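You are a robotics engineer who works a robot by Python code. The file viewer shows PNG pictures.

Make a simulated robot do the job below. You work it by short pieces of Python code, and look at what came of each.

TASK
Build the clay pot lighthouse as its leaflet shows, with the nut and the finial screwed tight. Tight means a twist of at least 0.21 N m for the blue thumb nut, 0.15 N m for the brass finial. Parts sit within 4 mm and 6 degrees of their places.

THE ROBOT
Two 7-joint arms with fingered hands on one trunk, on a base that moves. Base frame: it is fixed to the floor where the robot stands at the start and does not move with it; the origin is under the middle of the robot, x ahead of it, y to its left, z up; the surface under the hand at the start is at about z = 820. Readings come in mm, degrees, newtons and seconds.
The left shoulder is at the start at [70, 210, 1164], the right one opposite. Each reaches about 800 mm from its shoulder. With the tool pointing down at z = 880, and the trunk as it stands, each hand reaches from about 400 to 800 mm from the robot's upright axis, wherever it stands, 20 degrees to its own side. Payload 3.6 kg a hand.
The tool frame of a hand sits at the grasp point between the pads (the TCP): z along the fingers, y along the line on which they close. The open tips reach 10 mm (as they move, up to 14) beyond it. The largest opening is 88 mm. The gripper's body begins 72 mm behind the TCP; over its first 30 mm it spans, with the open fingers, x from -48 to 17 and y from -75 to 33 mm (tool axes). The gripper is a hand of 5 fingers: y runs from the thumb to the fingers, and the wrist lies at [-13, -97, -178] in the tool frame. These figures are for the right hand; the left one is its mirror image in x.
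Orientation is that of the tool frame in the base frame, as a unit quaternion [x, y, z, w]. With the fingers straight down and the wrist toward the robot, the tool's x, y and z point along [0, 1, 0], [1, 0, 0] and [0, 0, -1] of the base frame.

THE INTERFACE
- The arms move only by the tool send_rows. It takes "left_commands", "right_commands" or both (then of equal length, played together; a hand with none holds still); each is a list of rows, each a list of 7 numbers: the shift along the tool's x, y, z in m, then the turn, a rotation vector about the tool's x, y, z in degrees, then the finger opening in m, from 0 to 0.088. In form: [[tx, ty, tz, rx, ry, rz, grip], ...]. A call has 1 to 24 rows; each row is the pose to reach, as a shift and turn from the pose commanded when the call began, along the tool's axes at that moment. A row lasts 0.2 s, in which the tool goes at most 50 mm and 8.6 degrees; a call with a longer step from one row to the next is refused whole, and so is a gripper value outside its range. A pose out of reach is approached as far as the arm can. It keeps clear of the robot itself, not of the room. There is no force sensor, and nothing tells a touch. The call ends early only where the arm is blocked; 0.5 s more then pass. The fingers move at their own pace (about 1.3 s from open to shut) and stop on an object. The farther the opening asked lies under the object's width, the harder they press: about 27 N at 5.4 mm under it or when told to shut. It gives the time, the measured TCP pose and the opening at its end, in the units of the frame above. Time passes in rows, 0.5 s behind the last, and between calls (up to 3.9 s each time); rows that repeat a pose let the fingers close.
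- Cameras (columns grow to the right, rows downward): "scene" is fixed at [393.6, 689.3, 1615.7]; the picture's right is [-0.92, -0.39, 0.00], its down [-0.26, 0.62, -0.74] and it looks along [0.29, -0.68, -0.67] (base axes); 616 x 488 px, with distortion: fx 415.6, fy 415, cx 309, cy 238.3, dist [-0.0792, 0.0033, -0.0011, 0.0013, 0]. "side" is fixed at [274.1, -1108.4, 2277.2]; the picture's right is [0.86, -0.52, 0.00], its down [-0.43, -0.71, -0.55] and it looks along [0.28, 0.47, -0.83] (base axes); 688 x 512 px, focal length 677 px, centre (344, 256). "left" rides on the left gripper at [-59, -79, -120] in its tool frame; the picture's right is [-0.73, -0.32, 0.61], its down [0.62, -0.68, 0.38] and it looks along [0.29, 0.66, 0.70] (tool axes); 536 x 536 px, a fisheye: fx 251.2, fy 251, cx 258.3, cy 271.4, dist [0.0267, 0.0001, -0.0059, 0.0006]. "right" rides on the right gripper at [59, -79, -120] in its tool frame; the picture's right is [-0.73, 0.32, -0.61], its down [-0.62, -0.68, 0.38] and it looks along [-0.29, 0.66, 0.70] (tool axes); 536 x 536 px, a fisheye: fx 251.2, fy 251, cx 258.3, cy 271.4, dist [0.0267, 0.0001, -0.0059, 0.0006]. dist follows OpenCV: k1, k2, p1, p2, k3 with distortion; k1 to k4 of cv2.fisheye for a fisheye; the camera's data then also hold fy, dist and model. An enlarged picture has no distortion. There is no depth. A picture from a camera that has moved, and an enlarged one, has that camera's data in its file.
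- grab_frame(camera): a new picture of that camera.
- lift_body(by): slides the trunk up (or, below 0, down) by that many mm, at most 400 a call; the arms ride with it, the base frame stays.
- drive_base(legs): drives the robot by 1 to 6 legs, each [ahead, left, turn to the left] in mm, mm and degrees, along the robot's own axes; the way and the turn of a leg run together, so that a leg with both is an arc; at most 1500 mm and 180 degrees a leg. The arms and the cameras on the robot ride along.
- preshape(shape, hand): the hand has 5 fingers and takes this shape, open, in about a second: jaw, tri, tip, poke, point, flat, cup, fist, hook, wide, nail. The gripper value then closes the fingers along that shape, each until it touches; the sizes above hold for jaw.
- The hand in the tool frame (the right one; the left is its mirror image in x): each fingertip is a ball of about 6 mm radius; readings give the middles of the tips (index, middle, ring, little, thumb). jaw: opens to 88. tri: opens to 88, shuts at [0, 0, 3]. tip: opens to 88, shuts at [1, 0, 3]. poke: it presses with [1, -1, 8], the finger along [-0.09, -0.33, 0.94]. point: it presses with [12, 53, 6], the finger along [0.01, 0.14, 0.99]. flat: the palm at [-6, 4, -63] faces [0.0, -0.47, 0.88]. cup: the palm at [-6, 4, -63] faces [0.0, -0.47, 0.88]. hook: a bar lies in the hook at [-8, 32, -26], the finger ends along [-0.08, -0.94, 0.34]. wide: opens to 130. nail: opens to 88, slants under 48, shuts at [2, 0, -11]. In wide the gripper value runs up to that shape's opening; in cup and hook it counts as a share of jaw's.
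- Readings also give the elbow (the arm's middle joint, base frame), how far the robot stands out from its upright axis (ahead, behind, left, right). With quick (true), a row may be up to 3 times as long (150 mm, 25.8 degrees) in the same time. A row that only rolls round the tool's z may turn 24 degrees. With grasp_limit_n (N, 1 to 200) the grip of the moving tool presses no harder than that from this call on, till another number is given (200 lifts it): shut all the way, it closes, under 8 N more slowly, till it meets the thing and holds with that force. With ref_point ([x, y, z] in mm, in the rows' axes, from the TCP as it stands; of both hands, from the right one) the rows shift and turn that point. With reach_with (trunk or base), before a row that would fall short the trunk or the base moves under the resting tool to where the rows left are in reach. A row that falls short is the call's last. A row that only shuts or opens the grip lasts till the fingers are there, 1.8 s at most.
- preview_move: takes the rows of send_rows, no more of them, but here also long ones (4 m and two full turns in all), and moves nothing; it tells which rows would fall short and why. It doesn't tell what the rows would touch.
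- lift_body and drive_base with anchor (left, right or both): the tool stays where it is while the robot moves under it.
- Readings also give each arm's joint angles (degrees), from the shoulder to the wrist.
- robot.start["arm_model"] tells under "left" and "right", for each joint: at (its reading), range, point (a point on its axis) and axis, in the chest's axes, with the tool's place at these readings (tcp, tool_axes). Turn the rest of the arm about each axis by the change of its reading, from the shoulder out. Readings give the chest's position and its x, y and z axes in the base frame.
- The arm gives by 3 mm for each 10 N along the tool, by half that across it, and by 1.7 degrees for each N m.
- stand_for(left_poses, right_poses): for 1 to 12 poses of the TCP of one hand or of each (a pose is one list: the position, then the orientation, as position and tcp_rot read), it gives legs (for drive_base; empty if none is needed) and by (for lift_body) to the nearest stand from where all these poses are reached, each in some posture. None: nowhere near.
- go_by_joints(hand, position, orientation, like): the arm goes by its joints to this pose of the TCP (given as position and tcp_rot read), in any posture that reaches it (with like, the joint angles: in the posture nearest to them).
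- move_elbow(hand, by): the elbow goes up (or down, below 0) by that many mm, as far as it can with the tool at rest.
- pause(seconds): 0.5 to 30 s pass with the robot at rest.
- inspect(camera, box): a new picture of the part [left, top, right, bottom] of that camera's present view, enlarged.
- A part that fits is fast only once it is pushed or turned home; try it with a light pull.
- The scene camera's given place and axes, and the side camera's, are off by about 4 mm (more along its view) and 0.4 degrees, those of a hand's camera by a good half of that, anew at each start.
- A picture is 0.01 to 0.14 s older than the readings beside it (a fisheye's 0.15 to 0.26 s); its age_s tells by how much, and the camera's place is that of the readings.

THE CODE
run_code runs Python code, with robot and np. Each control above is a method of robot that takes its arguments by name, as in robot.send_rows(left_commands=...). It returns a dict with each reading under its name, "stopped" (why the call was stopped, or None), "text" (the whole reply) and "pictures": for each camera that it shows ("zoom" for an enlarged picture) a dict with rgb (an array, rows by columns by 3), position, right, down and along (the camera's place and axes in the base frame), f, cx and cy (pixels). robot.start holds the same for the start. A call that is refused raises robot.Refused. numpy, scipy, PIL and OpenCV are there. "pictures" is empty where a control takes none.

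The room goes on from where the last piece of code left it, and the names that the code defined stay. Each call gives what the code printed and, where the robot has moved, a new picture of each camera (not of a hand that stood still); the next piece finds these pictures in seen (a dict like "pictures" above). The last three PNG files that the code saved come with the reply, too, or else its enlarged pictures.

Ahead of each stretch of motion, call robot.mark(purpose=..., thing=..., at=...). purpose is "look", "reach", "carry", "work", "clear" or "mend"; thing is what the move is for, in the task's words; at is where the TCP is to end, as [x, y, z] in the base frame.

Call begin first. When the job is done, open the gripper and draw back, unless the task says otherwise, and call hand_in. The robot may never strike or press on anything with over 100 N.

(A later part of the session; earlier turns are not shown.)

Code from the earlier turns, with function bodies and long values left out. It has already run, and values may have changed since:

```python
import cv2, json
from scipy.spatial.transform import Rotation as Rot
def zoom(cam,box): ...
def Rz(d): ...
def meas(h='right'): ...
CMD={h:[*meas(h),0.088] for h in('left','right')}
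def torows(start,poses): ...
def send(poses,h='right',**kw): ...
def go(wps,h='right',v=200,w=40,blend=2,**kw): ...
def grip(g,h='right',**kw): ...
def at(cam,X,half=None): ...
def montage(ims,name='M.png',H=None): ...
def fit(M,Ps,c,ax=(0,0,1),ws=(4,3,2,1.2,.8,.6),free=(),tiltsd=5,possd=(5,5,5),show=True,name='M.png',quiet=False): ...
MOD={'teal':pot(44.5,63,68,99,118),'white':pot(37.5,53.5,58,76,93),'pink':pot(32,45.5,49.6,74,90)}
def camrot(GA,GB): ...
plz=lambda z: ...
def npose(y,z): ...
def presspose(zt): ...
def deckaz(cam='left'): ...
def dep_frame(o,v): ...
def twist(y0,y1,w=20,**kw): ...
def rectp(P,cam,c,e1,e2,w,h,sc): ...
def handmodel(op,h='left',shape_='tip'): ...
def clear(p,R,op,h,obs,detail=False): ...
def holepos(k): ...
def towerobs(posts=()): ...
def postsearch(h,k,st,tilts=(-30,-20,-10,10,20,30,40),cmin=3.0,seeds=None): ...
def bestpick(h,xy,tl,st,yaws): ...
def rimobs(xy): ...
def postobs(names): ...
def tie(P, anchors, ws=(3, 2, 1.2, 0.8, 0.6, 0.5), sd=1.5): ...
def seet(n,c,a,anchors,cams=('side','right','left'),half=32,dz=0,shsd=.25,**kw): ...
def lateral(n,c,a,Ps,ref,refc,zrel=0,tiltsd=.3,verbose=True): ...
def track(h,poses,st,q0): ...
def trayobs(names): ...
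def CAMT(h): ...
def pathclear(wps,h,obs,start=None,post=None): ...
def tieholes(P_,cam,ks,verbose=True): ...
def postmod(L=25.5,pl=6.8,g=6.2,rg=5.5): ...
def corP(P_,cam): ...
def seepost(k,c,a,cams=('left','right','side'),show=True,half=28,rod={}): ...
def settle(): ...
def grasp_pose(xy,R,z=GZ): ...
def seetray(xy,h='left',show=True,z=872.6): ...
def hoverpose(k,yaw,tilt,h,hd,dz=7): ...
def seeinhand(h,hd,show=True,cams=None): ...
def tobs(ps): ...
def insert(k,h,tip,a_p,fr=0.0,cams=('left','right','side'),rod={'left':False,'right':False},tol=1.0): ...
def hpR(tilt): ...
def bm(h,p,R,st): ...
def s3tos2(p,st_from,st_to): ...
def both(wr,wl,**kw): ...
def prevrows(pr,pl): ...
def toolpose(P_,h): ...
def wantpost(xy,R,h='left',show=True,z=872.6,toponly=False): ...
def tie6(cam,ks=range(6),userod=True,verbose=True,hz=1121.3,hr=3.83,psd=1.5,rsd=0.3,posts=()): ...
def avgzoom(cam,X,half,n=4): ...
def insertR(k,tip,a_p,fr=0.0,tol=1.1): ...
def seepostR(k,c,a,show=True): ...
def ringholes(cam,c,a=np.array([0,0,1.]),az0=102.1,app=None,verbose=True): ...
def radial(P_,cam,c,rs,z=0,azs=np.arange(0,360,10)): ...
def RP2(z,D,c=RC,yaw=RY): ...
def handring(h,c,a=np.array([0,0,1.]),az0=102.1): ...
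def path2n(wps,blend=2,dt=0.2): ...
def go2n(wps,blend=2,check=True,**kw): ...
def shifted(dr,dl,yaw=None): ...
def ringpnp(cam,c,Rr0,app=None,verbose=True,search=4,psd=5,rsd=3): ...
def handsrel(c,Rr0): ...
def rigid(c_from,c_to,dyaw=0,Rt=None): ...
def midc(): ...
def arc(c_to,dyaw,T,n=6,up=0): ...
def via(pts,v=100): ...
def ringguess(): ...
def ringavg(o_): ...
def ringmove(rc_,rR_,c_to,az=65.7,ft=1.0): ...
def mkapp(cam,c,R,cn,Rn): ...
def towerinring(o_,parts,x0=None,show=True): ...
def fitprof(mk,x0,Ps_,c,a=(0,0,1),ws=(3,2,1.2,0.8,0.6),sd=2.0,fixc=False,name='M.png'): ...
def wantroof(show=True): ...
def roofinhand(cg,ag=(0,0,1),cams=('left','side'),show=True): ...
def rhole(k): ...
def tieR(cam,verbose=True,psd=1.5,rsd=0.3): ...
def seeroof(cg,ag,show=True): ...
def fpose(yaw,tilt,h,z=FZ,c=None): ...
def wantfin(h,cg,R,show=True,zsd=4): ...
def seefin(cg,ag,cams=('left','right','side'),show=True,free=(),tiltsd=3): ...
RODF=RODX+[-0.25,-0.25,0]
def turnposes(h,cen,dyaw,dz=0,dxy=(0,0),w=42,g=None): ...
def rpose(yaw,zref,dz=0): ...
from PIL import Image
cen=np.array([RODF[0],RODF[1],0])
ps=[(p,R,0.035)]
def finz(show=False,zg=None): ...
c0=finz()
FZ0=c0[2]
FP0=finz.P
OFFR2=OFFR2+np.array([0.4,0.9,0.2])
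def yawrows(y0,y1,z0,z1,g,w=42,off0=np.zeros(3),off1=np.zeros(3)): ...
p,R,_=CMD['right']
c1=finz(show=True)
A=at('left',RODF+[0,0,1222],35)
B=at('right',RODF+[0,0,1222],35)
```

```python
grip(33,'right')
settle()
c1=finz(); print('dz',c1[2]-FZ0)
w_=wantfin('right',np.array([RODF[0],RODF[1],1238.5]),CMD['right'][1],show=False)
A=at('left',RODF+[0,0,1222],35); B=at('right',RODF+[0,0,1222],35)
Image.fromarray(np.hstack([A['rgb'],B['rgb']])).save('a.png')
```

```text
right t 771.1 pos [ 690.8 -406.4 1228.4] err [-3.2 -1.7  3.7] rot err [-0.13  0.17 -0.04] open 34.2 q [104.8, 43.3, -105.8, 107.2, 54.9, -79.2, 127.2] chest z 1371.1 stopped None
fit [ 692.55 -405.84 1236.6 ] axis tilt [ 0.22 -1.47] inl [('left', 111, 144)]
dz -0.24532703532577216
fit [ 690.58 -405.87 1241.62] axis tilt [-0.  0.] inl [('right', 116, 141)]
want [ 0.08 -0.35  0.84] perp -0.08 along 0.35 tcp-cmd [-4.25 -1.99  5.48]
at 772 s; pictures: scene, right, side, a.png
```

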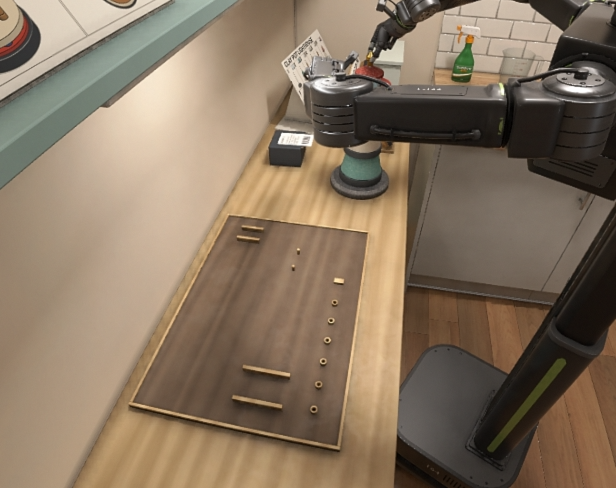

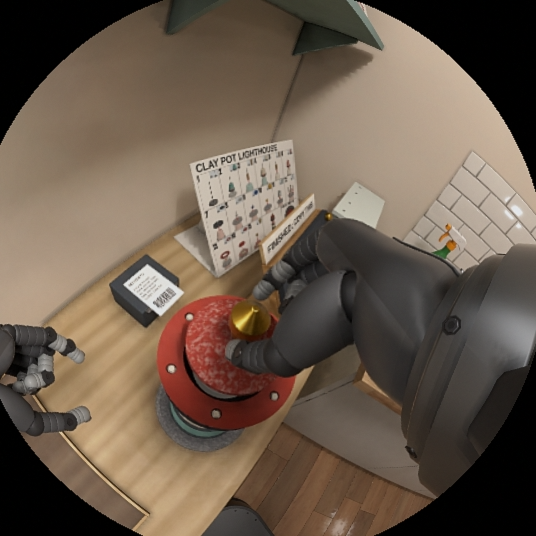

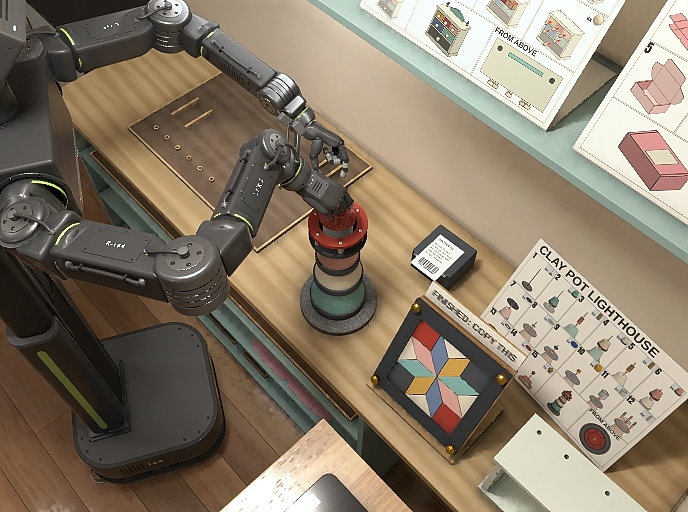

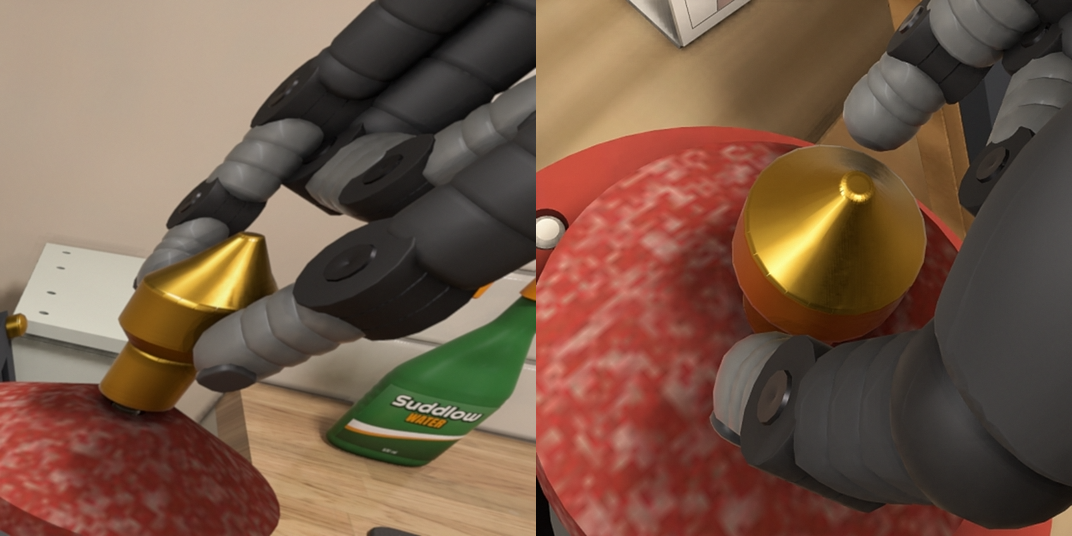

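```python
print(MOD['roof']); print(MOD['fin'])
def gapm(show=False,P1=None):
    P_=avgzoom('left',RODF+[0,0,1205],50,3)
    rr=fit(MOD['roof'],[P_],gapm.r,tiltsd=0.05,possd=(2,2,2),show=show,name='R.png',quiet=True)
    P2=avgzoom('left',RODF+[0,0,1219],28,3)
    rf=fit(MOD['fin'],[P2],gapm.f,tiltsd=0.05,possd=(2,2,2),show=show,quiet=True)
    print('roof',rr[0].round(2),'fin',rf[0].round(2),'diff',(rf[0]-rr[0]).round(2))
    return rr[0],rf[0]
```

```text
{'prof': array([[  3.5 , -27.6 ],
       [  3.5 ,   0.  ],
       [ 11.8 ,   0.  ],
       [ 38.93, -14.12],
       [ 38.9 , -22.  ],
       [ 25.5 , -22.  ],
       [ 25.5 , -27.6 ],
       [  3.5 , -27.61]]), 'edges': [1, 3, 4], 'sides': [2, 3]}
{'prof': array([[  0.  ,   2.  ],
       [  2.  ,   2.  ],
       [ 12.25,  -8.7 ],
       [ 12.25, -17.95],
       [  7.9 , -22.3 ],
       [  7.9 , -33.5 ],
       [  0.  , -33.5 ]]), 'edges': [1, 2, 3, 5], 'sides': [1, 2, 4]}
at 772 s; pictures: none, as the robot has not moved
```

```python
gapm.r=np.array([RODF[0]+0.6,RODF[1],1199.2]); gapm.f=c1.copy()
rr,rf=gapm(True)
gapm.r=rr; gapm.f=rf
for i in range(2): gapm()
```

```text
roof [ 692.25 -407.45 1198.87] fin [ 692.46 -405.16 1236.76] diff [ 0.2   2.29 37.89]
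roof [ 692.27 -407.45 1198.88] fin [ 692.45 -405.07 1236.79] diff [ 0.18  2.38 37.91]
roof [ 692.26 -407.44 1198.88] fin [ 692.44 -405.01 1236.82] diff [ 0.18  2.44 37.94]
at 772 s; pictures: R.png, M.png
```

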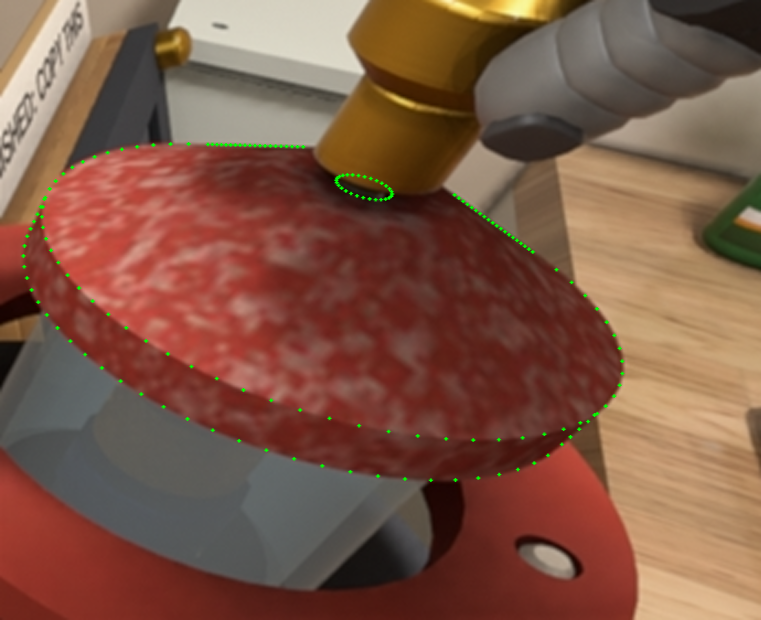

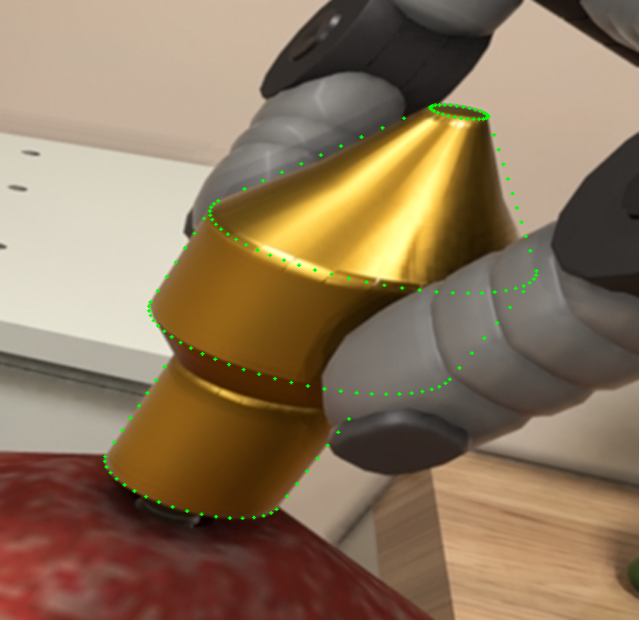

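```python
def regz(P0,P1,show=False):
    g=lambda P:cv2.GaussianBlur(cv2.cvtColor(P['rgb'],cv2.COLOR_RGB2GRAY).astype(np.float32),(0,0),1.0)
    def hp(a): 
        l=np.log(a+10); return np.clip((l-cv2.GaussianBlur(l,(0,0),10))*400+128,0,255).astype(np.uint8)
    A_,B_=hp(g(P0)),hp(g(P1))
    r0=P0['rgb'].astype(int); red=((r0[...,0]>r0[...,1]*1.25)&(r0[...,2]>r0[...,1]*0.75)&(r0[...,0]>70)).astype(np.uint8); red[:380]=0
    red=cv2.erode(cv2.morphologyEx(red,cv2.MORPH_CLOSE,np.ones((9,9))),np.ones((21,21)))
    pts=cv2.goodFeaturesToTrack(A_,80,0.05,10,mask=red,blockSize=7)
    p2,s_,e_=cv2.calcOpticalFlowPyrLK(A_,B_,pts,None,winSize=(31,31),maxLevel=3); ok=s_[:,0]==1
    d=(p2-pts)[ok,0]; return np.median(d,0),np.median(np.abs(d-np.median(d,0)),0),len(d)
def fingap(P1=None,show=False):
    P1=P1 or avgzoom('left',RODF+[0,0,1219],28,3)
    d,sd,n=regz(FP0,P1)
    Q=dict(FP0); Q['rgb']=cv2.warpAffine(P1['rgb'],np.array([[1,0,-d[0]],[0,1,-d[1]]],float),P1['rgb'].shape[1::-1],borderMode=cv2.BORDER_REPLICATE); Q.pop('g',None)
    r_=fit(MOD['fin'],[Q],[c0[0],c0[1],fingap.z],(0.002,-0.034,1),tiltsd=0.3,possd=(1,0.03,3),show=show,quiet=True)
    print('roof shift px',d.round(2),sd.round(2),n,'fin - start',(r_[0]-c0).round(2),'tilt',np.degrees(r_[1][:2]).round(2))
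    fingap.z=r_[0][2]; fingap.Q=Q
    return r_[0]-c0
fingap.z=c0[2]
fingap(FP0); fingap(show=True)
montage([FP0['rgb'],fingap.Q['rgb']],'a.png')
```

```text
roof shift px [0. 0.] [0. 0.] 80 fin - start [0. 0. 0.] tilt [ 0.12 -1.95]
roof shift px [-6.56 -3.75] [1.06 0.44] 80 fin - start [-0.14 -0.   -0.58] tilt [ 0.16 -1.62]
at 772 s; pictures: M.png, a.png
```

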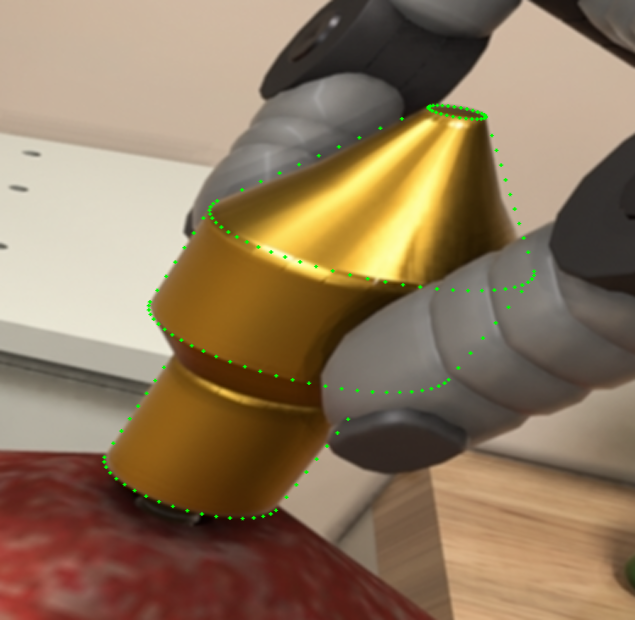

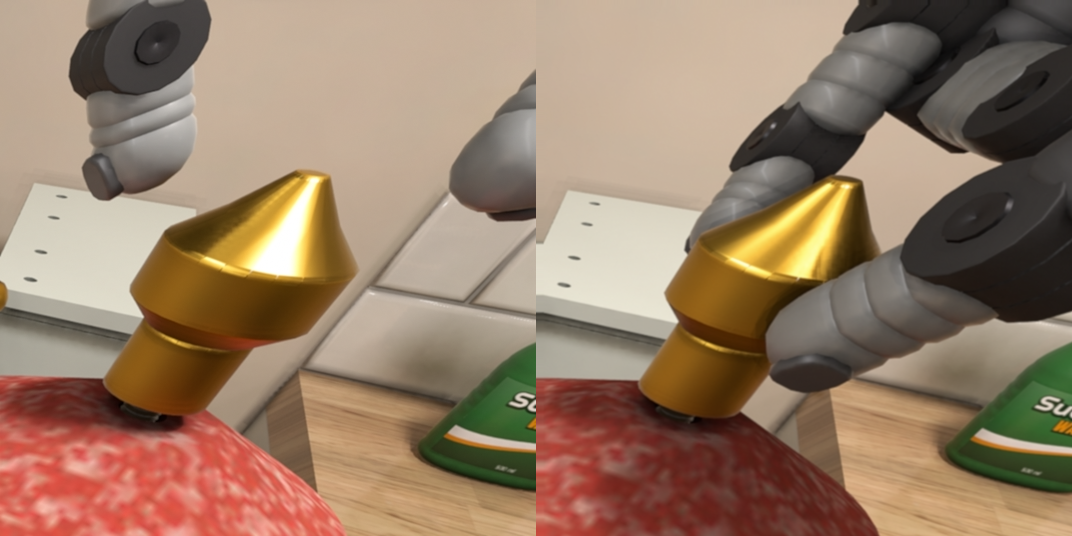

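```python
ZF=1238.3
def stroke(zf,y0=36,y1=-64,drop=0.6,lim=12,op=33,meas_=True,w=42):
    pc,Rc,gc=CMD['right']; yc=stroke.y
    robot.mark(purpose='work',thing='brass finial',at=[float(v) for v in rpose(y1,zf-drop)[0]])
    back=yawrows(yc,y0,stroke.z,zf,op,w=w)
    send(back,'right')
    p,R,_=CMD['right']
    rows=[(p,R,0.012)]+yawrows(y0,y1,zf,zf-drop,12,w=w)
    rows.append((rows[-1][0],rows[-1][1],0.012))
    send(rows,'right',grasp_limit_n=lim)
    stroke.y=y1; stroke.z=zf-drop
    stroke.e=Rot.from_matrix(meas('right')[1]@CMD['right'][1].T).as_rotvec(degrees=True)
stroke.y=-64; stroke.z=1237.4
stroke(1238.0)
grip(33,'right')
fingap()
w_=wantfin('right',np.array([RODF[0],RODF[1],1238.5]),CMD['right'][1],show=False)
montage([FP0['rgb'],fingap.Q['rgb']],'a.png')
```

```text
right t 774.6 pos [ 693.3 -404.8 1228.9] err [-2.7 -0.7  3.6] rot err [ 0.07  0.1  -0.28] open 34.5 q [92.1, 41.4, -90.4, 64.1, 128.4, -68.6, -26.3] chest z 1371.0 stopped None
right t 778.7 pos [ 690.4 -406.  1226.7] err [-3.6 -1.3  2. ] rot err [-0.38 -0.11 -0.23] open 22.4 q [111.8, 41.1, -115.8, 107.5, 57.3, -74.1, 131.5] chest z 1375.5 stopped None
right t 780.3 pos [ 690.5 -406.6 1227.5] err [-3.5 -1.9  2.8] rot err [-0.41 -0.   -0.22] open 34.4 q [111.8, 41.1, -115.8, 107.5, 57.3, -74.2, 131.5] chest z 1375.5 stopped None
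roof shift px [-6.05 -3.81] [1.09 0.44] 80 fin - start [-0.04 -0.   -0.83] tilt [ 0.43 -1.87]
fit [ 690.89 -405.15 1239.47] axis tilt [-0.  0.] inl [('right', 123, 142)]
want [ 0.52 -0.42  1.37] perp 0.28 along 0.61 tcp-cmd [-4.39 -1.19  2.8 ]
at 780 s; pictures: scene, side, a.png
```

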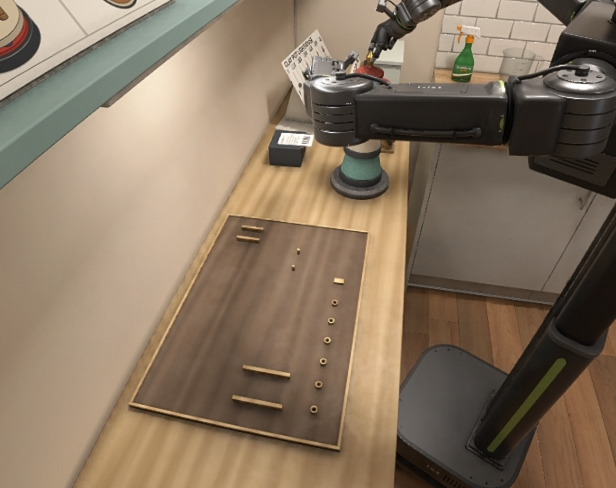

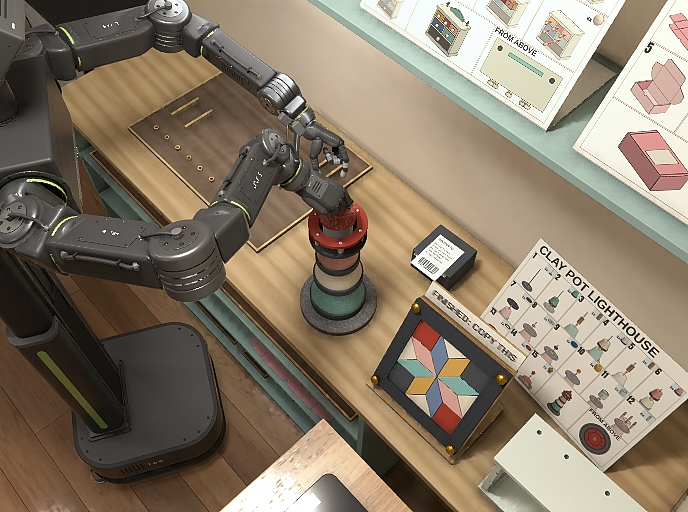

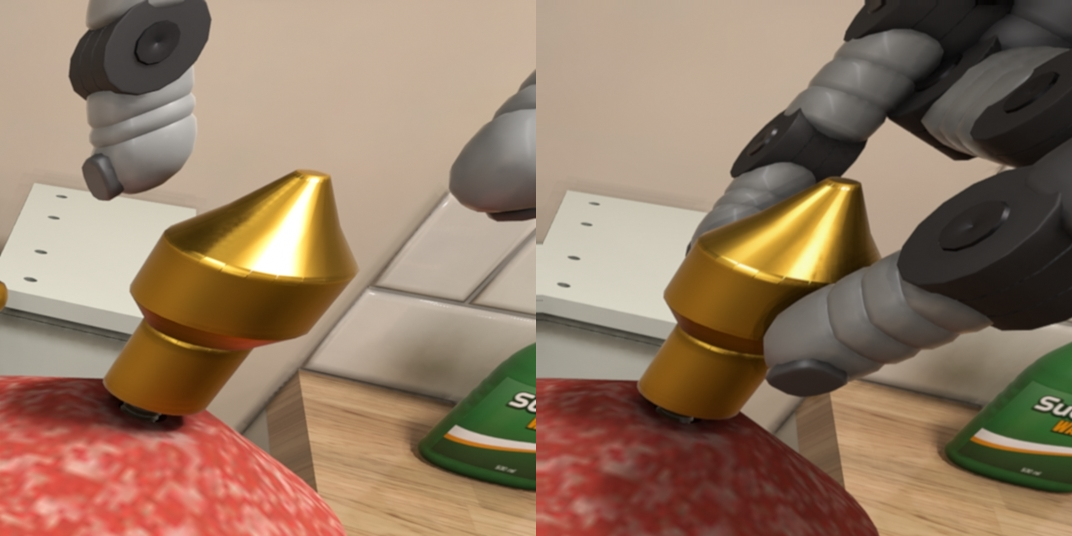

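```python
DZ=[-0.83]
def stroke(y0=36,y1=-64,drop=0.5,lim=12,op=33,w=42,release=True):
    zf=1238.8+DZ[-1]-0.1
    robot.mark(purpose='work',thing='brass finial',at=[float(v) for v in rpose(y1,zf-drop)[0]])
    o1=np.array([0.25,-0.3,0])
    send(yawrows(SY[0],y0,SY[1],zf,op,w=w,off0=o1),'right')
    p,R,_=CMD['right']
    rows=[(p,R,0.012)]+yawrows(y0,y1,zf,zf-drop,12,w=w,off1=o1)
    if release: rows+=[(rows[-1][0],rows[-1][1],0.012),(rows[-1][0],rows[-1][1],op/1000)]
    send(rows,'right',grasp_limit_n=lim)
    SY[:]=[y1,zf-drop]
SY=[-64,1237.4]
for k in range(4):
    stroke()
    d=fingap(); adv=DZ[-1]-d[2]; DZ.append(d[2])
    w_=wantfin('right',np.array([RODF[0],RODF[1],1238.8+d[2]]),CMD['right'][1],show=False)
    print('--- adv %.2f total %.2f'%(adv,d[2]))
    if adv<0.12 or abs(w_[1])>1.2 or abs(w_[2])>1.5: break
montage([FP0['rgb'],fingap.Q['rgb']],'a.png')
```

```text
right t 783.5 pos [ 692.6 -406.7 1227.6] err [-3.4 -2.6  2.4] rot err [ 0.02 -0.56 -0.17] open 34.9 q [93.7, 41.7, -93.7, 64.6, 130.7, -67.1, -27.5] chest z 1371.4 stopped None
right t 788.9 pos [ 690.8 -406.2 1226.1] err [-3.4 -1.2  1.4] rot err [-0.12 -0.08  0.2 ] open 33.8 q [114.9, 40.1, -119.6, 107.5, 58.9, -71.5, 132.5] chest z 1373.1 stopped None
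roof shift px [-6.28 -3.84] [1.06 0.39] 80 fin - start [-0.15 -0.   -1.1 ] tilt [ 0.26 -1.89]
fit [ 691.42 -404.74 1241.08] axis tilt [-0.  0.] inl [('right', 115, 142)]
want [-0.18 -0.45  0.87] perp -0.36 along 0.32 tcp-cmd [-3.41 -0.47  4.94]
--- adv 0.27 total -1.10
right t 791.9 pos [ 692.7 -406.6 1228.1] err [-3.3 -2.5  3.2] rot err [-0.11 -0.21 -0.36] open 34.1 q [94.0, 41.5, -95.1, 64.4, 131.6, -66.5, -27.9] chest z 1376.3 stopped None
right t 796.9 pos [ 689.9 -406.4 1226.6] err [-4.3 -1.4  2.2] rot err [-0.33 -0.36 -0.21] open 33.4 q [116.6, 39.3, -121.9, 107.6, 59.4, -70.3, 133.8] chest z 1371.8 stopped None
roof shift px [-5.79 -3.87] [1.02 0.4 ] 80 fin - start [-0.01 -0.   -1.38] tilt [ 0.62 -1.89]
fit [ 690.57 -405.63 1239.82] axis tilt [0. 0.] inl [('right', 113, 140)]
want [ 0.15 -0.15  0.99] perp 0.07 along 0.20 tcp-cmd [-4.58 -1.64  3.83]
--- adv 0.27 total -1.38
right t 800.0 pos [ 692.3 -404.2 1228.5] err [-3.7 -0.1  3.8] rot err [-0.23 -0.05 -0.05] open 34.0 q [95.3, 41.3, -96.6, 64.3, 132.8, -66.6, -28.3] chest z 1370.2 stopped None
right t 805.0 pos [ 690.8 -405.9 1226.8] err [-3.4 -0.9  2.6] rot err [-0.27 -0.23 -0.07] open 33.2 q [117.2, 38.8, -122.9, 107.5, 59.9, -69.8, 134.1] chest z 1374.9 stopped None
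roof shift px [-6.49 -3.98] [1.11 0.33] 80 fin - start [-0.06 -0.   -1.64] tilt [ 0.49 -1.88]
fit [ 691.69 -404.21 1239.66] axis tilt [-0. -0.] inl [('right', 109, 140)]
want [ 0.05 -0.09  0.73] perp 0.00 along 0.10 tcp-cmd [-3.36 -0.3   4.21]
--- adv 0.26 total -1.64
right t 808.2 pos [ 692.  -406.5 1227.8] err [-4.  -2.4  3.4] rot err [0.02 0.07 0.15] open 33.4 q [93.3, 41.4, -94.3, 64.1, 131.3, -67.0, -28.3] chest z 1378.1 stopped None
right t 813.2 pos [ 690.  -406.4 1227.1] err [-4.2 -1.4  3.2] rot err [ 0.02 -0.27 -0.25] open 34.8 q [117.3, 39.0, -123.0, 107.5, 59.9, -69.5, 134.3] chest z 1374.0 stopped None
roof shift px [-6.02 -4.08] [1.09 0.4 ] 80 fin - start [-0.21 -0.   -1.89] tilt [ 0.15 -1.9 ]
fit [ 690.02 -405.59 1239.33] axis tilt [ 0. -0.] inl [('right', 109, 140)]
want [-0.24 -0.01  0.55] perp -0.22 along -0.10 tcp-cmd [-4.75 -1.75  4.31]
--- adv 0.25 total -1.89
at 813 s; pictures: scene, side, a.png
```

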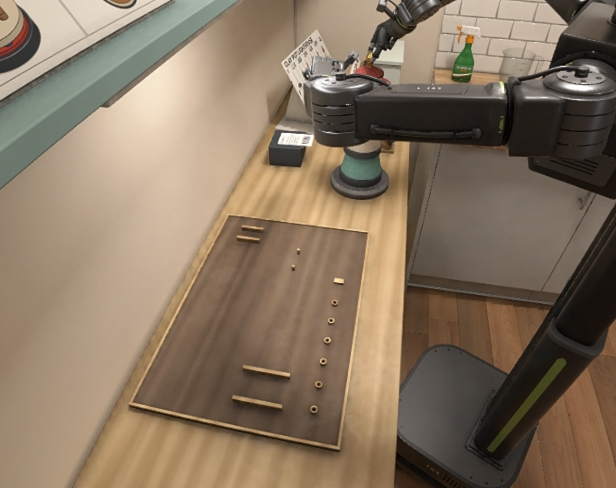

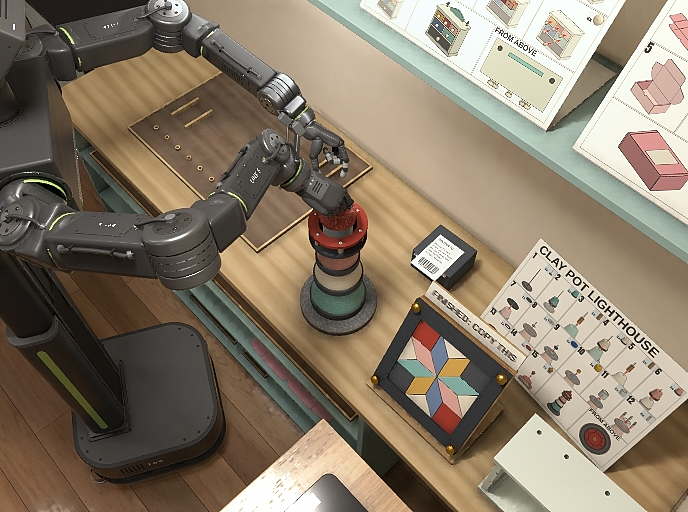

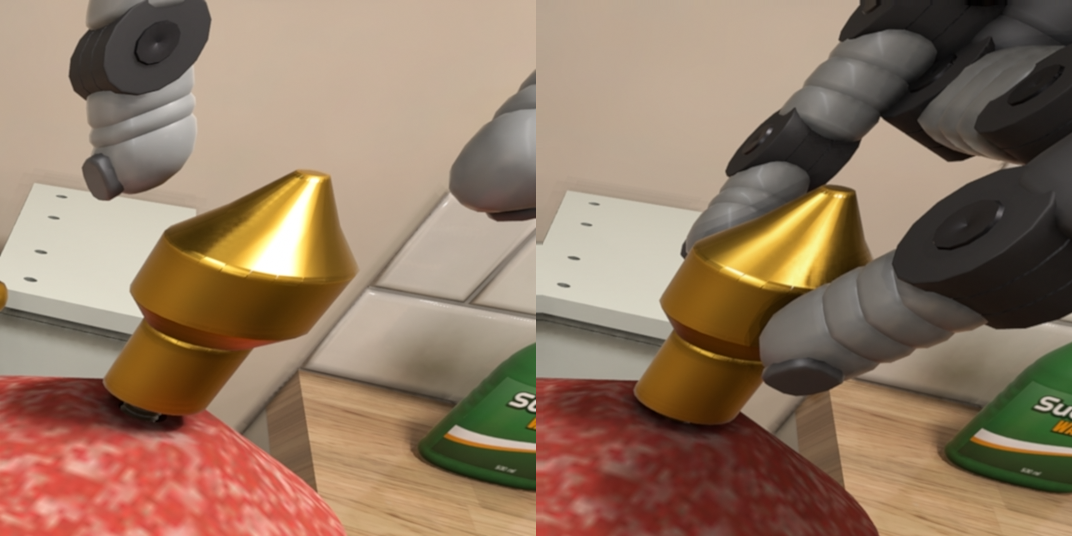

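```python
for k in range(5):
    stroke()
    d=fingap(); adv=DZ[-1]-d[2]; DZ.append(d[2])
    w_=wantfin('right',np.array([RODF[0],RODF[1],1238.8+d[2]]),CMD['right'][1],show=False)
    print('--- adv %.2f total %.2f'%(adv,d[2]))
    if adv<0.19 or abs(w_[1])>1.2 or abs(w_[2])>1.5: break
montage([FP0['rgb'],fingap.Q['rgb']],'a.png')
```

```text
right t 816.4 pos [ 693.3 -406.2 1226.6] err [-2.7 -2.1  2.4] rot err [-0.01 -0.17  0.  ] open 34.8 q [94.4, 41.5, -95.6, 64.4, 132.1, -66.5, -28.2] chest z 1373.7 stopped None
right t 821.4 pos [ 690.3 -406.1 1226. ] err [-3.9 -1.1  2.3] rot err [-0.23  0.01  0.07] open 33.6 q [117.3, 38.8, -122.9, 107.2, 60.4, -69.6, 133.6] chest z 1373.4 stopped None
roof shift px [-6.07 -4.  ] [1.15 0.41] 80 fin - start [-0.1  -0.   -2.18] tilt [ 0.14 -1.85]
fit [ 691.35 -404.66 1240.31] axis tilt [0. 0.] inl [('right', 112, 139)]
want [-0.44 -0.68  0.42] perp -0.70 along 0.42 tcp-cmd [-3.21 -0.15  5.68]
--- adv 0.29 total -2.18
right t 824.6 pos [ 693.6 -405.5 1227.7] err [-2.4 -1.4  3.8] rot err [ 0.27 -0.18  0.07] open 33.7 q [96.2, 41.2, -98.5, 64.0, 134.9, -66.0, -29.4] chest z 1369.4 stopped None
right t 829.6 pos [ 690.9 -406.4 1225.3] err [-3.3 -1.4  1.9] rot err [ 0.02 -0.27 -0.25] open 33.5 q [115.7, 39.6, -121.3, 107.5, 59.0, -70.5, 133.8] chest z 1374.4 stopped None
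roof shift px [-6.32 -4.07] [1.09 0.39] 80 fin - start [-0.12 -0.   -2.43] tilt [ 0.12 -1.38]
fit [ 691.13 -405.35 1237.93] axis tilt [0. 0.] inl [('right', 114, 139)]
want [-0.22 -0.16  0.56] perp -0.27 along 0.05 tcp-cmd [-3.64 -1.36  3.45]
--- adv 0.25 total -2.43
right t 832.7 pos [ 693.  -406.8 1226.4] err [-3.  -2.7  2.8] rot err [ 0.04 -0.07  0.01] open 33.9 q [94.4, 41.3, -96.1, 64.1, 132.6, -66.4, -28.7] chest z 1374.3 stopped None
right t 837.9 pos [ 690.1 -407.  1226.3] err [-4.1 -2.   3.2] rot err [ 0.13 -0.16  0.26] open 33.3 q [117.7, 38.9, -123.5, 107.4, 60.3, -68.9, 133.9] chest z 1373.1 stopped None
roof shift px [-2.45 -6.06] [1.73 0.63] 80 fin - start [-0.29 -0.   -2.94] tilt [ 0.22 -1.91]
fit [ 690.01 -406.34 1238.94] axis tilt [0. 0.] inl [('right', 112, 139)]
want [ 0.05 -0.18  0.14] perp -0.04 along 0.19 tcp-cmd [-5.04 -2.32  5.12]
--- adv 0.51 total -2.94
right t 841.1 pos [ 692.5 -405.7 1224.3] err [-3.5 -1.6  1.2] rot err [-0.13  0.02  0.16] open 33.3 q [93.6, 41.4, -94.3, 64.2, 131.1, -66.9, -28.1] chest z 1373.6 stopped None
right t 846.1 pos [ 690.4 -406.5 1225.4] err [-3.8 -1.5  2.8] rot err [ 0.04 -0.16  0.11] open 34.7 q [115.9, 39.7, -121.3, 107.5, 59.2, -70.3, 133.2] chest z 1372.3 stopped None
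roof shift px [-6.28 -4.08] [1.02 0.42] 80 fin - start [-0.15 -0.   -2.95] tilt [ 0.15 -1.58]
fit [ 690.91 -404.98 1237.64] axis tilt [-0. -0.] inl [('right', 112, 138)]
want [ 0.11 -0.02  0.35] perp 0.09 along 0.06 tcp-cmd [-4.2  -1.14  4.12]
--- adv 0.01 total -2.95
at 846 s; pictures: scene, side, a.png
```

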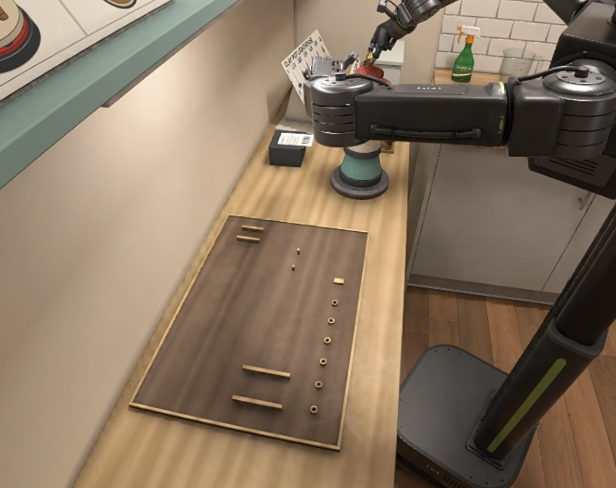

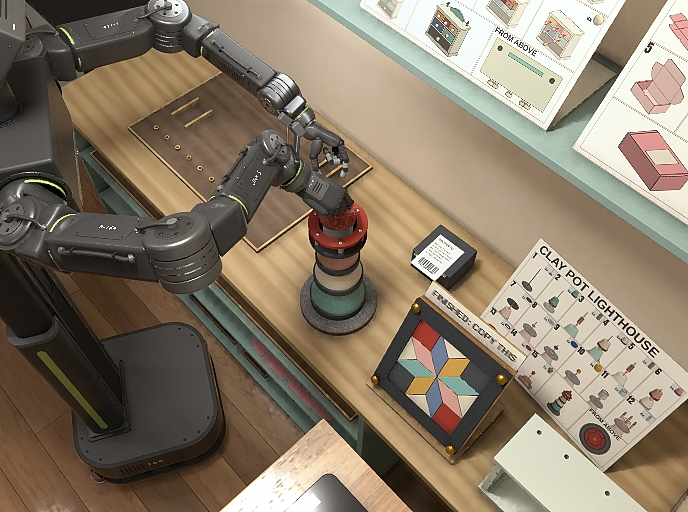

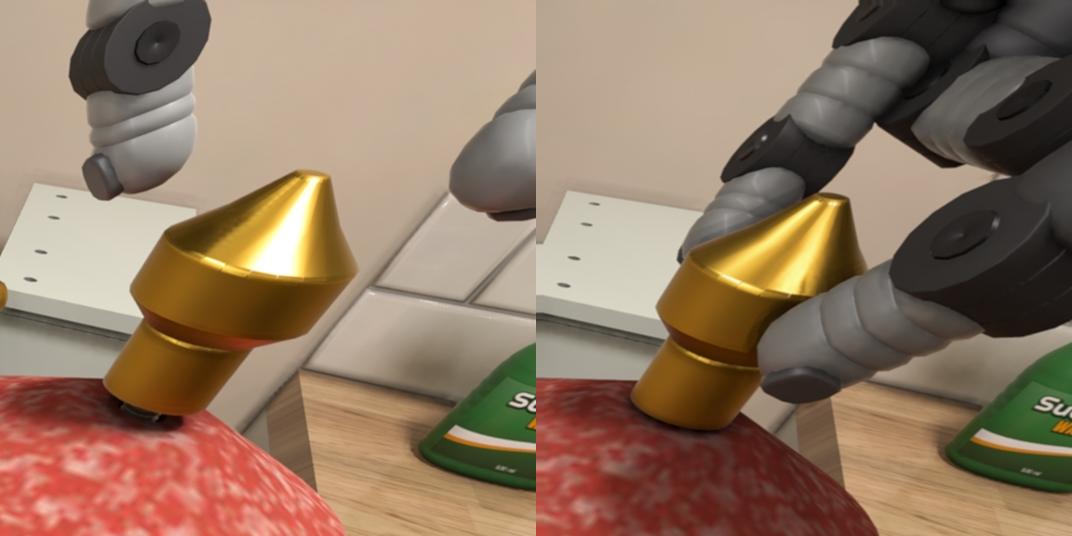

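```python
DZ[-2]=-2.69
def regz(P0,P1,show=False):
    g=lambda P:cv2.GaussianBlur(cv2.cvtColor(P['rgb'],cv2.COLOR_RGB2GRAY).astype(np.float32),(0,0),1.0)
    def hp(a): 
        l=np.log(a+10); return np.clip((l-cv2.GaussianBlur(l,(0,0),10))*400+128,0,255).astype(np.uint8)
    A_,B_=hp(g(P0)),hp(g(P1))
    red=np.zeros(A_.shape,np.uint8); red[445:520,25:250]=1
    pts=cv2.goodFeaturesToTrack(A_,80,0.05,8,mask=red,blockSize=7)
    p2,s_,e_=cv2.calcOpticalFlowPyrLK(A_,B_,pts,None,winSize=(31,31),maxLevel=3); ok=s_[:,0]==1
    d=(p2-pts)[ok,0]; return np.median(d,0),np.median(np.abs(d-np.median(d,0)),0),len(d)
d=fingap(); DZ.append(d[2])
for k in range(3):
    stroke(lim=9)
    d=fingap(); adv=DZ[-1]-d[2]; DZ.append(d[2])
    w_=wantfin('right',np.array([RODF[0],RODF[1],1238.8+d[2]]),CMD['right'][1],show=False)
    print('--- adv %.2f total %.2f'%(adv,d[2]))
    if adv<0.19 or abs(w_[1])>1.2 or abs(w_[2])>1.5: break
montage([FP0['rgb'],fingap.Q['rgb']],'a.png')
```

```text
roof shift px [-6.38 -4.12] [0.87 0.27] 80 fin - start [-0.23 -0.   -2.96] tilt [ 0.17 -1.88]
right t 849.4 pos [ 692.7 -405.1 1224.9] err [-3.3 -1.   1.8] rot err [ 0.01 -0.02 -0.24] open 34.9 q [94.4, 41.3, -96.0, 64.2, 132.6, -66.3, -28.3] chest z 1375.1 stopped None
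right t 854.2 pos [ 689.7 -406.6 1225.9] err [-4.5 -1.6  3.3] rot err [-0.17  0.05 -0.28] open 34.9 q [117.1, 38.8, -122.8, 107.3, 60.2, -69.7, 134.1] chest z 1373.3 stopped None
roof shift px [-7.04 -3.85] [1.01 0.28] 80 fin - start [-0.01 -0.   -3.26] tilt [ 0.67 -1.94]
fit [ 691.51 -404.6  1237.88] axis tilt [0. 0.] inl [('right', 117, 142)]
want [ 0.14 -0.43  0.69] perp -0.06 along 0.45 tcp-cmd [-3.63 -0.34  4.04]
--- adv 0.30 total -3.26
right t 857.4 pos [ 691.2 -405.5 1225.7] err [-4.8 -1.4  2.9] rot err [ 0.13  0.2  -0.26] open 32.2 q [95.0, 41.4, -96.5, 64.3, 132.9, -66.6, -28.2] chest z 1372.1 stopped None
right t 862.6 pos [ 690.5 -407.  1225.4] err [-3.7 -2.   3.1] rot err [ 0.05  0.22 -0.34] open 31.7 q [115.6, 39.5, -121.0, 107.2, 59.5, -70.8, 133.3] chest z 1373.8 stopped None
roof shift px [-6.12 -4.1 ] [0.98 0.28] 80 fin - start [-0.15 -0.   -3.49] tilt [ 0.18 -1.94]
fit [ 691.5  -404.57 1237.33] axis tilt [-0. -0.] inl [('right', 110, 140)]
want [ 0.24 -0.51  0.27] perp -0.01 along 0.56 tcp-cmd [-3.73 -0.23  4.21]
--- adv 0.23 total -3.49
right t 865.8 pos [ 691.8 -406.1 1224.2] err [-4.2 -2.   1.6] rot err [-0.32  0.02 -0.08] open 31.9 q [94.0, 41.3, -95.6, 64.3, 132.1, -66.3, -28.4] chest z 1375.4 stopped None
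right t 870.8 pos [ 690.4 -406.6 1224.9] err [-3.8 -1.6  2.8] rot err [ 0.02 -0.18  0.24] open 34.4 q [117.0, 39.2, -122.7, 107.5, 59.9, -69.4, 133.7] chest z 1372.2 stopped None
roof shift px [-2.86 -6.3 ] [1.47 0.42] 80 fin - start [-0.29 -0.   -4.12] tilt [ 0.11 -3.13]
fit [ 691.84 -404.68 1238.12] axis tilt [0. 0.] inl [('right', 113, 138)]
want [ 0.17 -0.16  0.52] perp 0.08 along 0.21 tcp-cmd [-3.32 -0.69  4.98]
--- adv 0.64 total -4.12
at 871 s; pictures: scene, side, a.png
```

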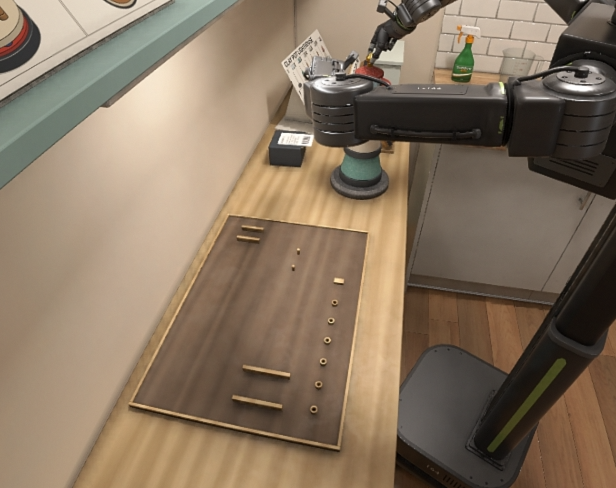

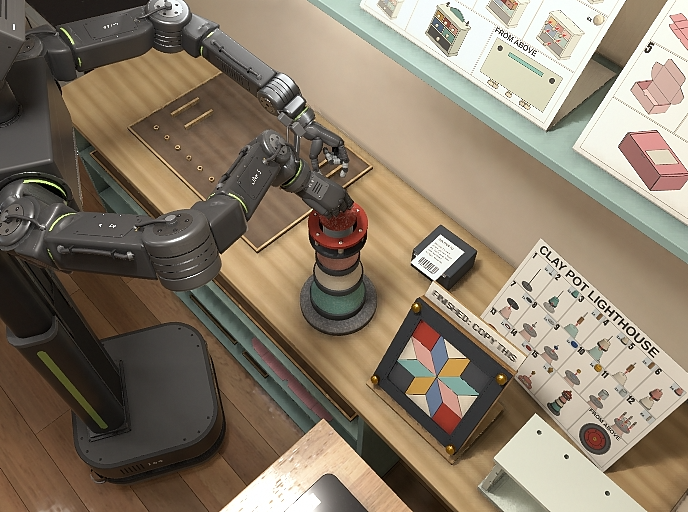

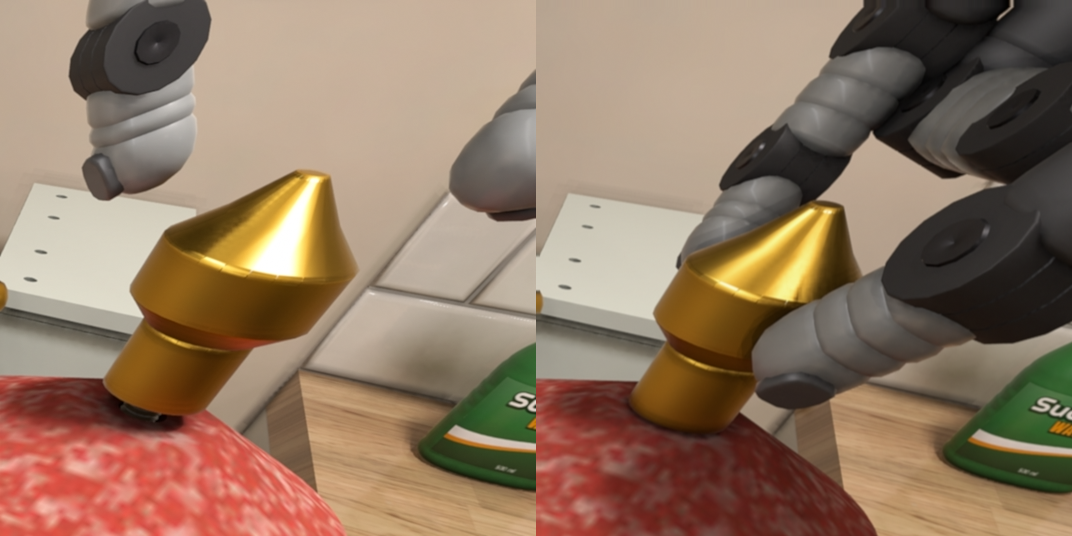

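```python
def toview(P1,P0):
    K=lambda P:np.array([[P['f'],0,P['cx']],[0,P['f'],P['cy']],[0,0,1.]])
    Rm=lambda P:np.array([P['right'],P['down'],P['along']],float)
    H=K(P0)@Rm(P0)@np.linalg.inv(Rm(P1))@np.linalg.inv(K(P1))
    Q=dict(P0); Q.pop('g',None); Q['rgb']=cv2.warpPerspective(P1['rgb'],H,P0['rgb'].shape[1::-1],flags=cv2.INTER_CUBIC,borderMode=cv2.BORDER_REPLICATE); return Q
P1=avgzoom('left',RODF+[0,0,1219],28,3); print(P1['f'],FP0['f'])
def fingap2(show=False):
    P1=avgzoom('left',RODF+[0,0,1219],28,4)
    Q=dict(P1); s=FP0['f']/P1['f']
    Q['rgb']=cv2.warpAffine(P1['rgb'],np.array([[s,0,268*(1-s)],[0,s,268*(1-s)]]),(536,536),flags=cv2.INTER_CUBIC,borderMode=cv2.BORDER_REPLICATE)
    print('scale %.4f'%s,end=' ')
    return fingap(Q,show)
d=fingap2(); d=fingap2(True); DZ[-1]=d[2]
Z=avgzoom('left',RODF+[0,0,1201],14,5); montage([fingap.Q['rgb'],np.clip((Z['rgb']/255.)**0.7*255*1.2,0,255).astype(np.uint8)],'a.png')
```

```text
762.4 782.1
scale 1.0258 roof shift px [-6.67 -0.78] [0.19 0.1 ] 80 fin - start [ 0.01  0.   -3.35] tilt [ 0.13 -1.94]
scale 1.0258 roof shift px [-6.68 -0.77] [0.19 0.1 ] 80 fin - start [ 0.01  0.   -3.35] tilt [ 0.16 -1.95]
at 871 s; pictures: M.png, a.png
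```

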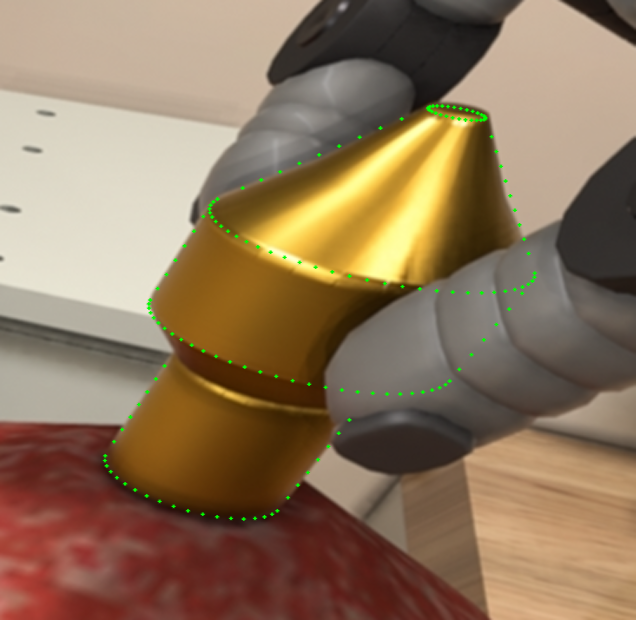

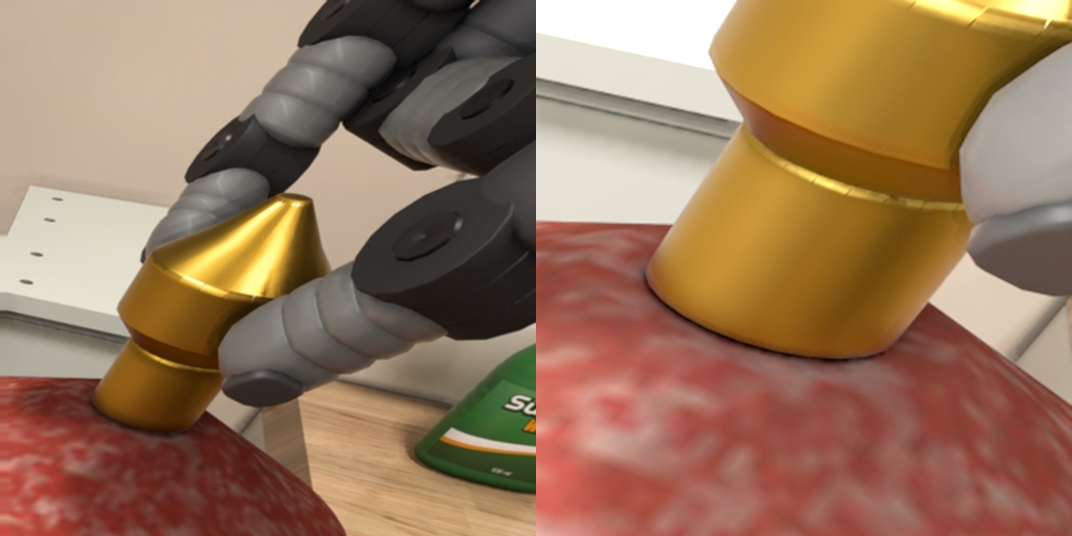

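```python
def release_meas(op=33):
    settle_=None
    GA=[zoom('right',b) for b in BOX]; ea=Rot.from_matrix(meas('right')[1]@CMD['right'][1].T).as_rotvec(degrees=True)
    pa=avgzoom('right',RODF+[0,0,1222],26,2)
    grip(op,'right')
    GB=[zoom('right',b) for b in BOX]
    def same(a,b):
        Q=dict(a); Q['rgb']=b['rgb']; return Q
    GB=[same(a,b) for a,b in zip(GA,GB)]
    release_meas.G=(GA,GB); release_meas.pa=pa
    return GA,GB
BOX=[[190,150,300,260],[420,150,520,250],[100,240,190,330],[290,420,390,520]]
stroke(lim=9,release=False)
GA,GB=release_meas()
montage([g['rgb'] for g in GA],'G.png')
print(camrot(GA,GB))
d=fingap2(); adv=DZ[-1]-d[2]; DZ.append(d[2]); print('adv',adv)
```

```text
right t 874.0 pos [ 692.5 -405.9 1227.4] err [-3.5 -1.8  4.7] rot err [-0.29 -0.12 -0.21] open 34.4 q [94.5, 41.5, -95.6, 64.6, 131.8, -66.5, -27.8] chest z 1372.0 stopped None
right t 878.4 pos [ 690.7 -406.3 1224.8] err [-3.5 -1.3  2.6] rot err [-0.48 -0.28 -0.12] open 21.9 q [117.0, 38.8, -122.7, 107.3, 59.7, -69.7, 134.0] chest z 1372.1 stopped None
right t 880.6 pos [ 689.7 -406.7 1224. ] err [-4.5 -1.7  1.8] rot err [-0.37 -0.25 -0.1 ] open 34.5 q [117.0, 38.9, -122.8, 107.4, 59.6, -69.8, 134.1] chest z 1370.7 stopped None
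80 [-0.97 -0.83] f 1095
61 [ 0.37 -0.2 ] f 262
73 [-2.53  1.24] f 1176
22 [0.07 0.49] f 512
(array([-0.00813493, -0.00255617, -0.04427535]), np.float64(0.01919936779921999))
scale 1.0347 roof shift px [-15.09   2.37] [0.22 0.1 ] 80 fin - start [-0.01  0.   -3.65] tilt [ 0.18 -1.96]
adv 0.2910509225634996
at 881 s; pictures: scene, side, G.png
```

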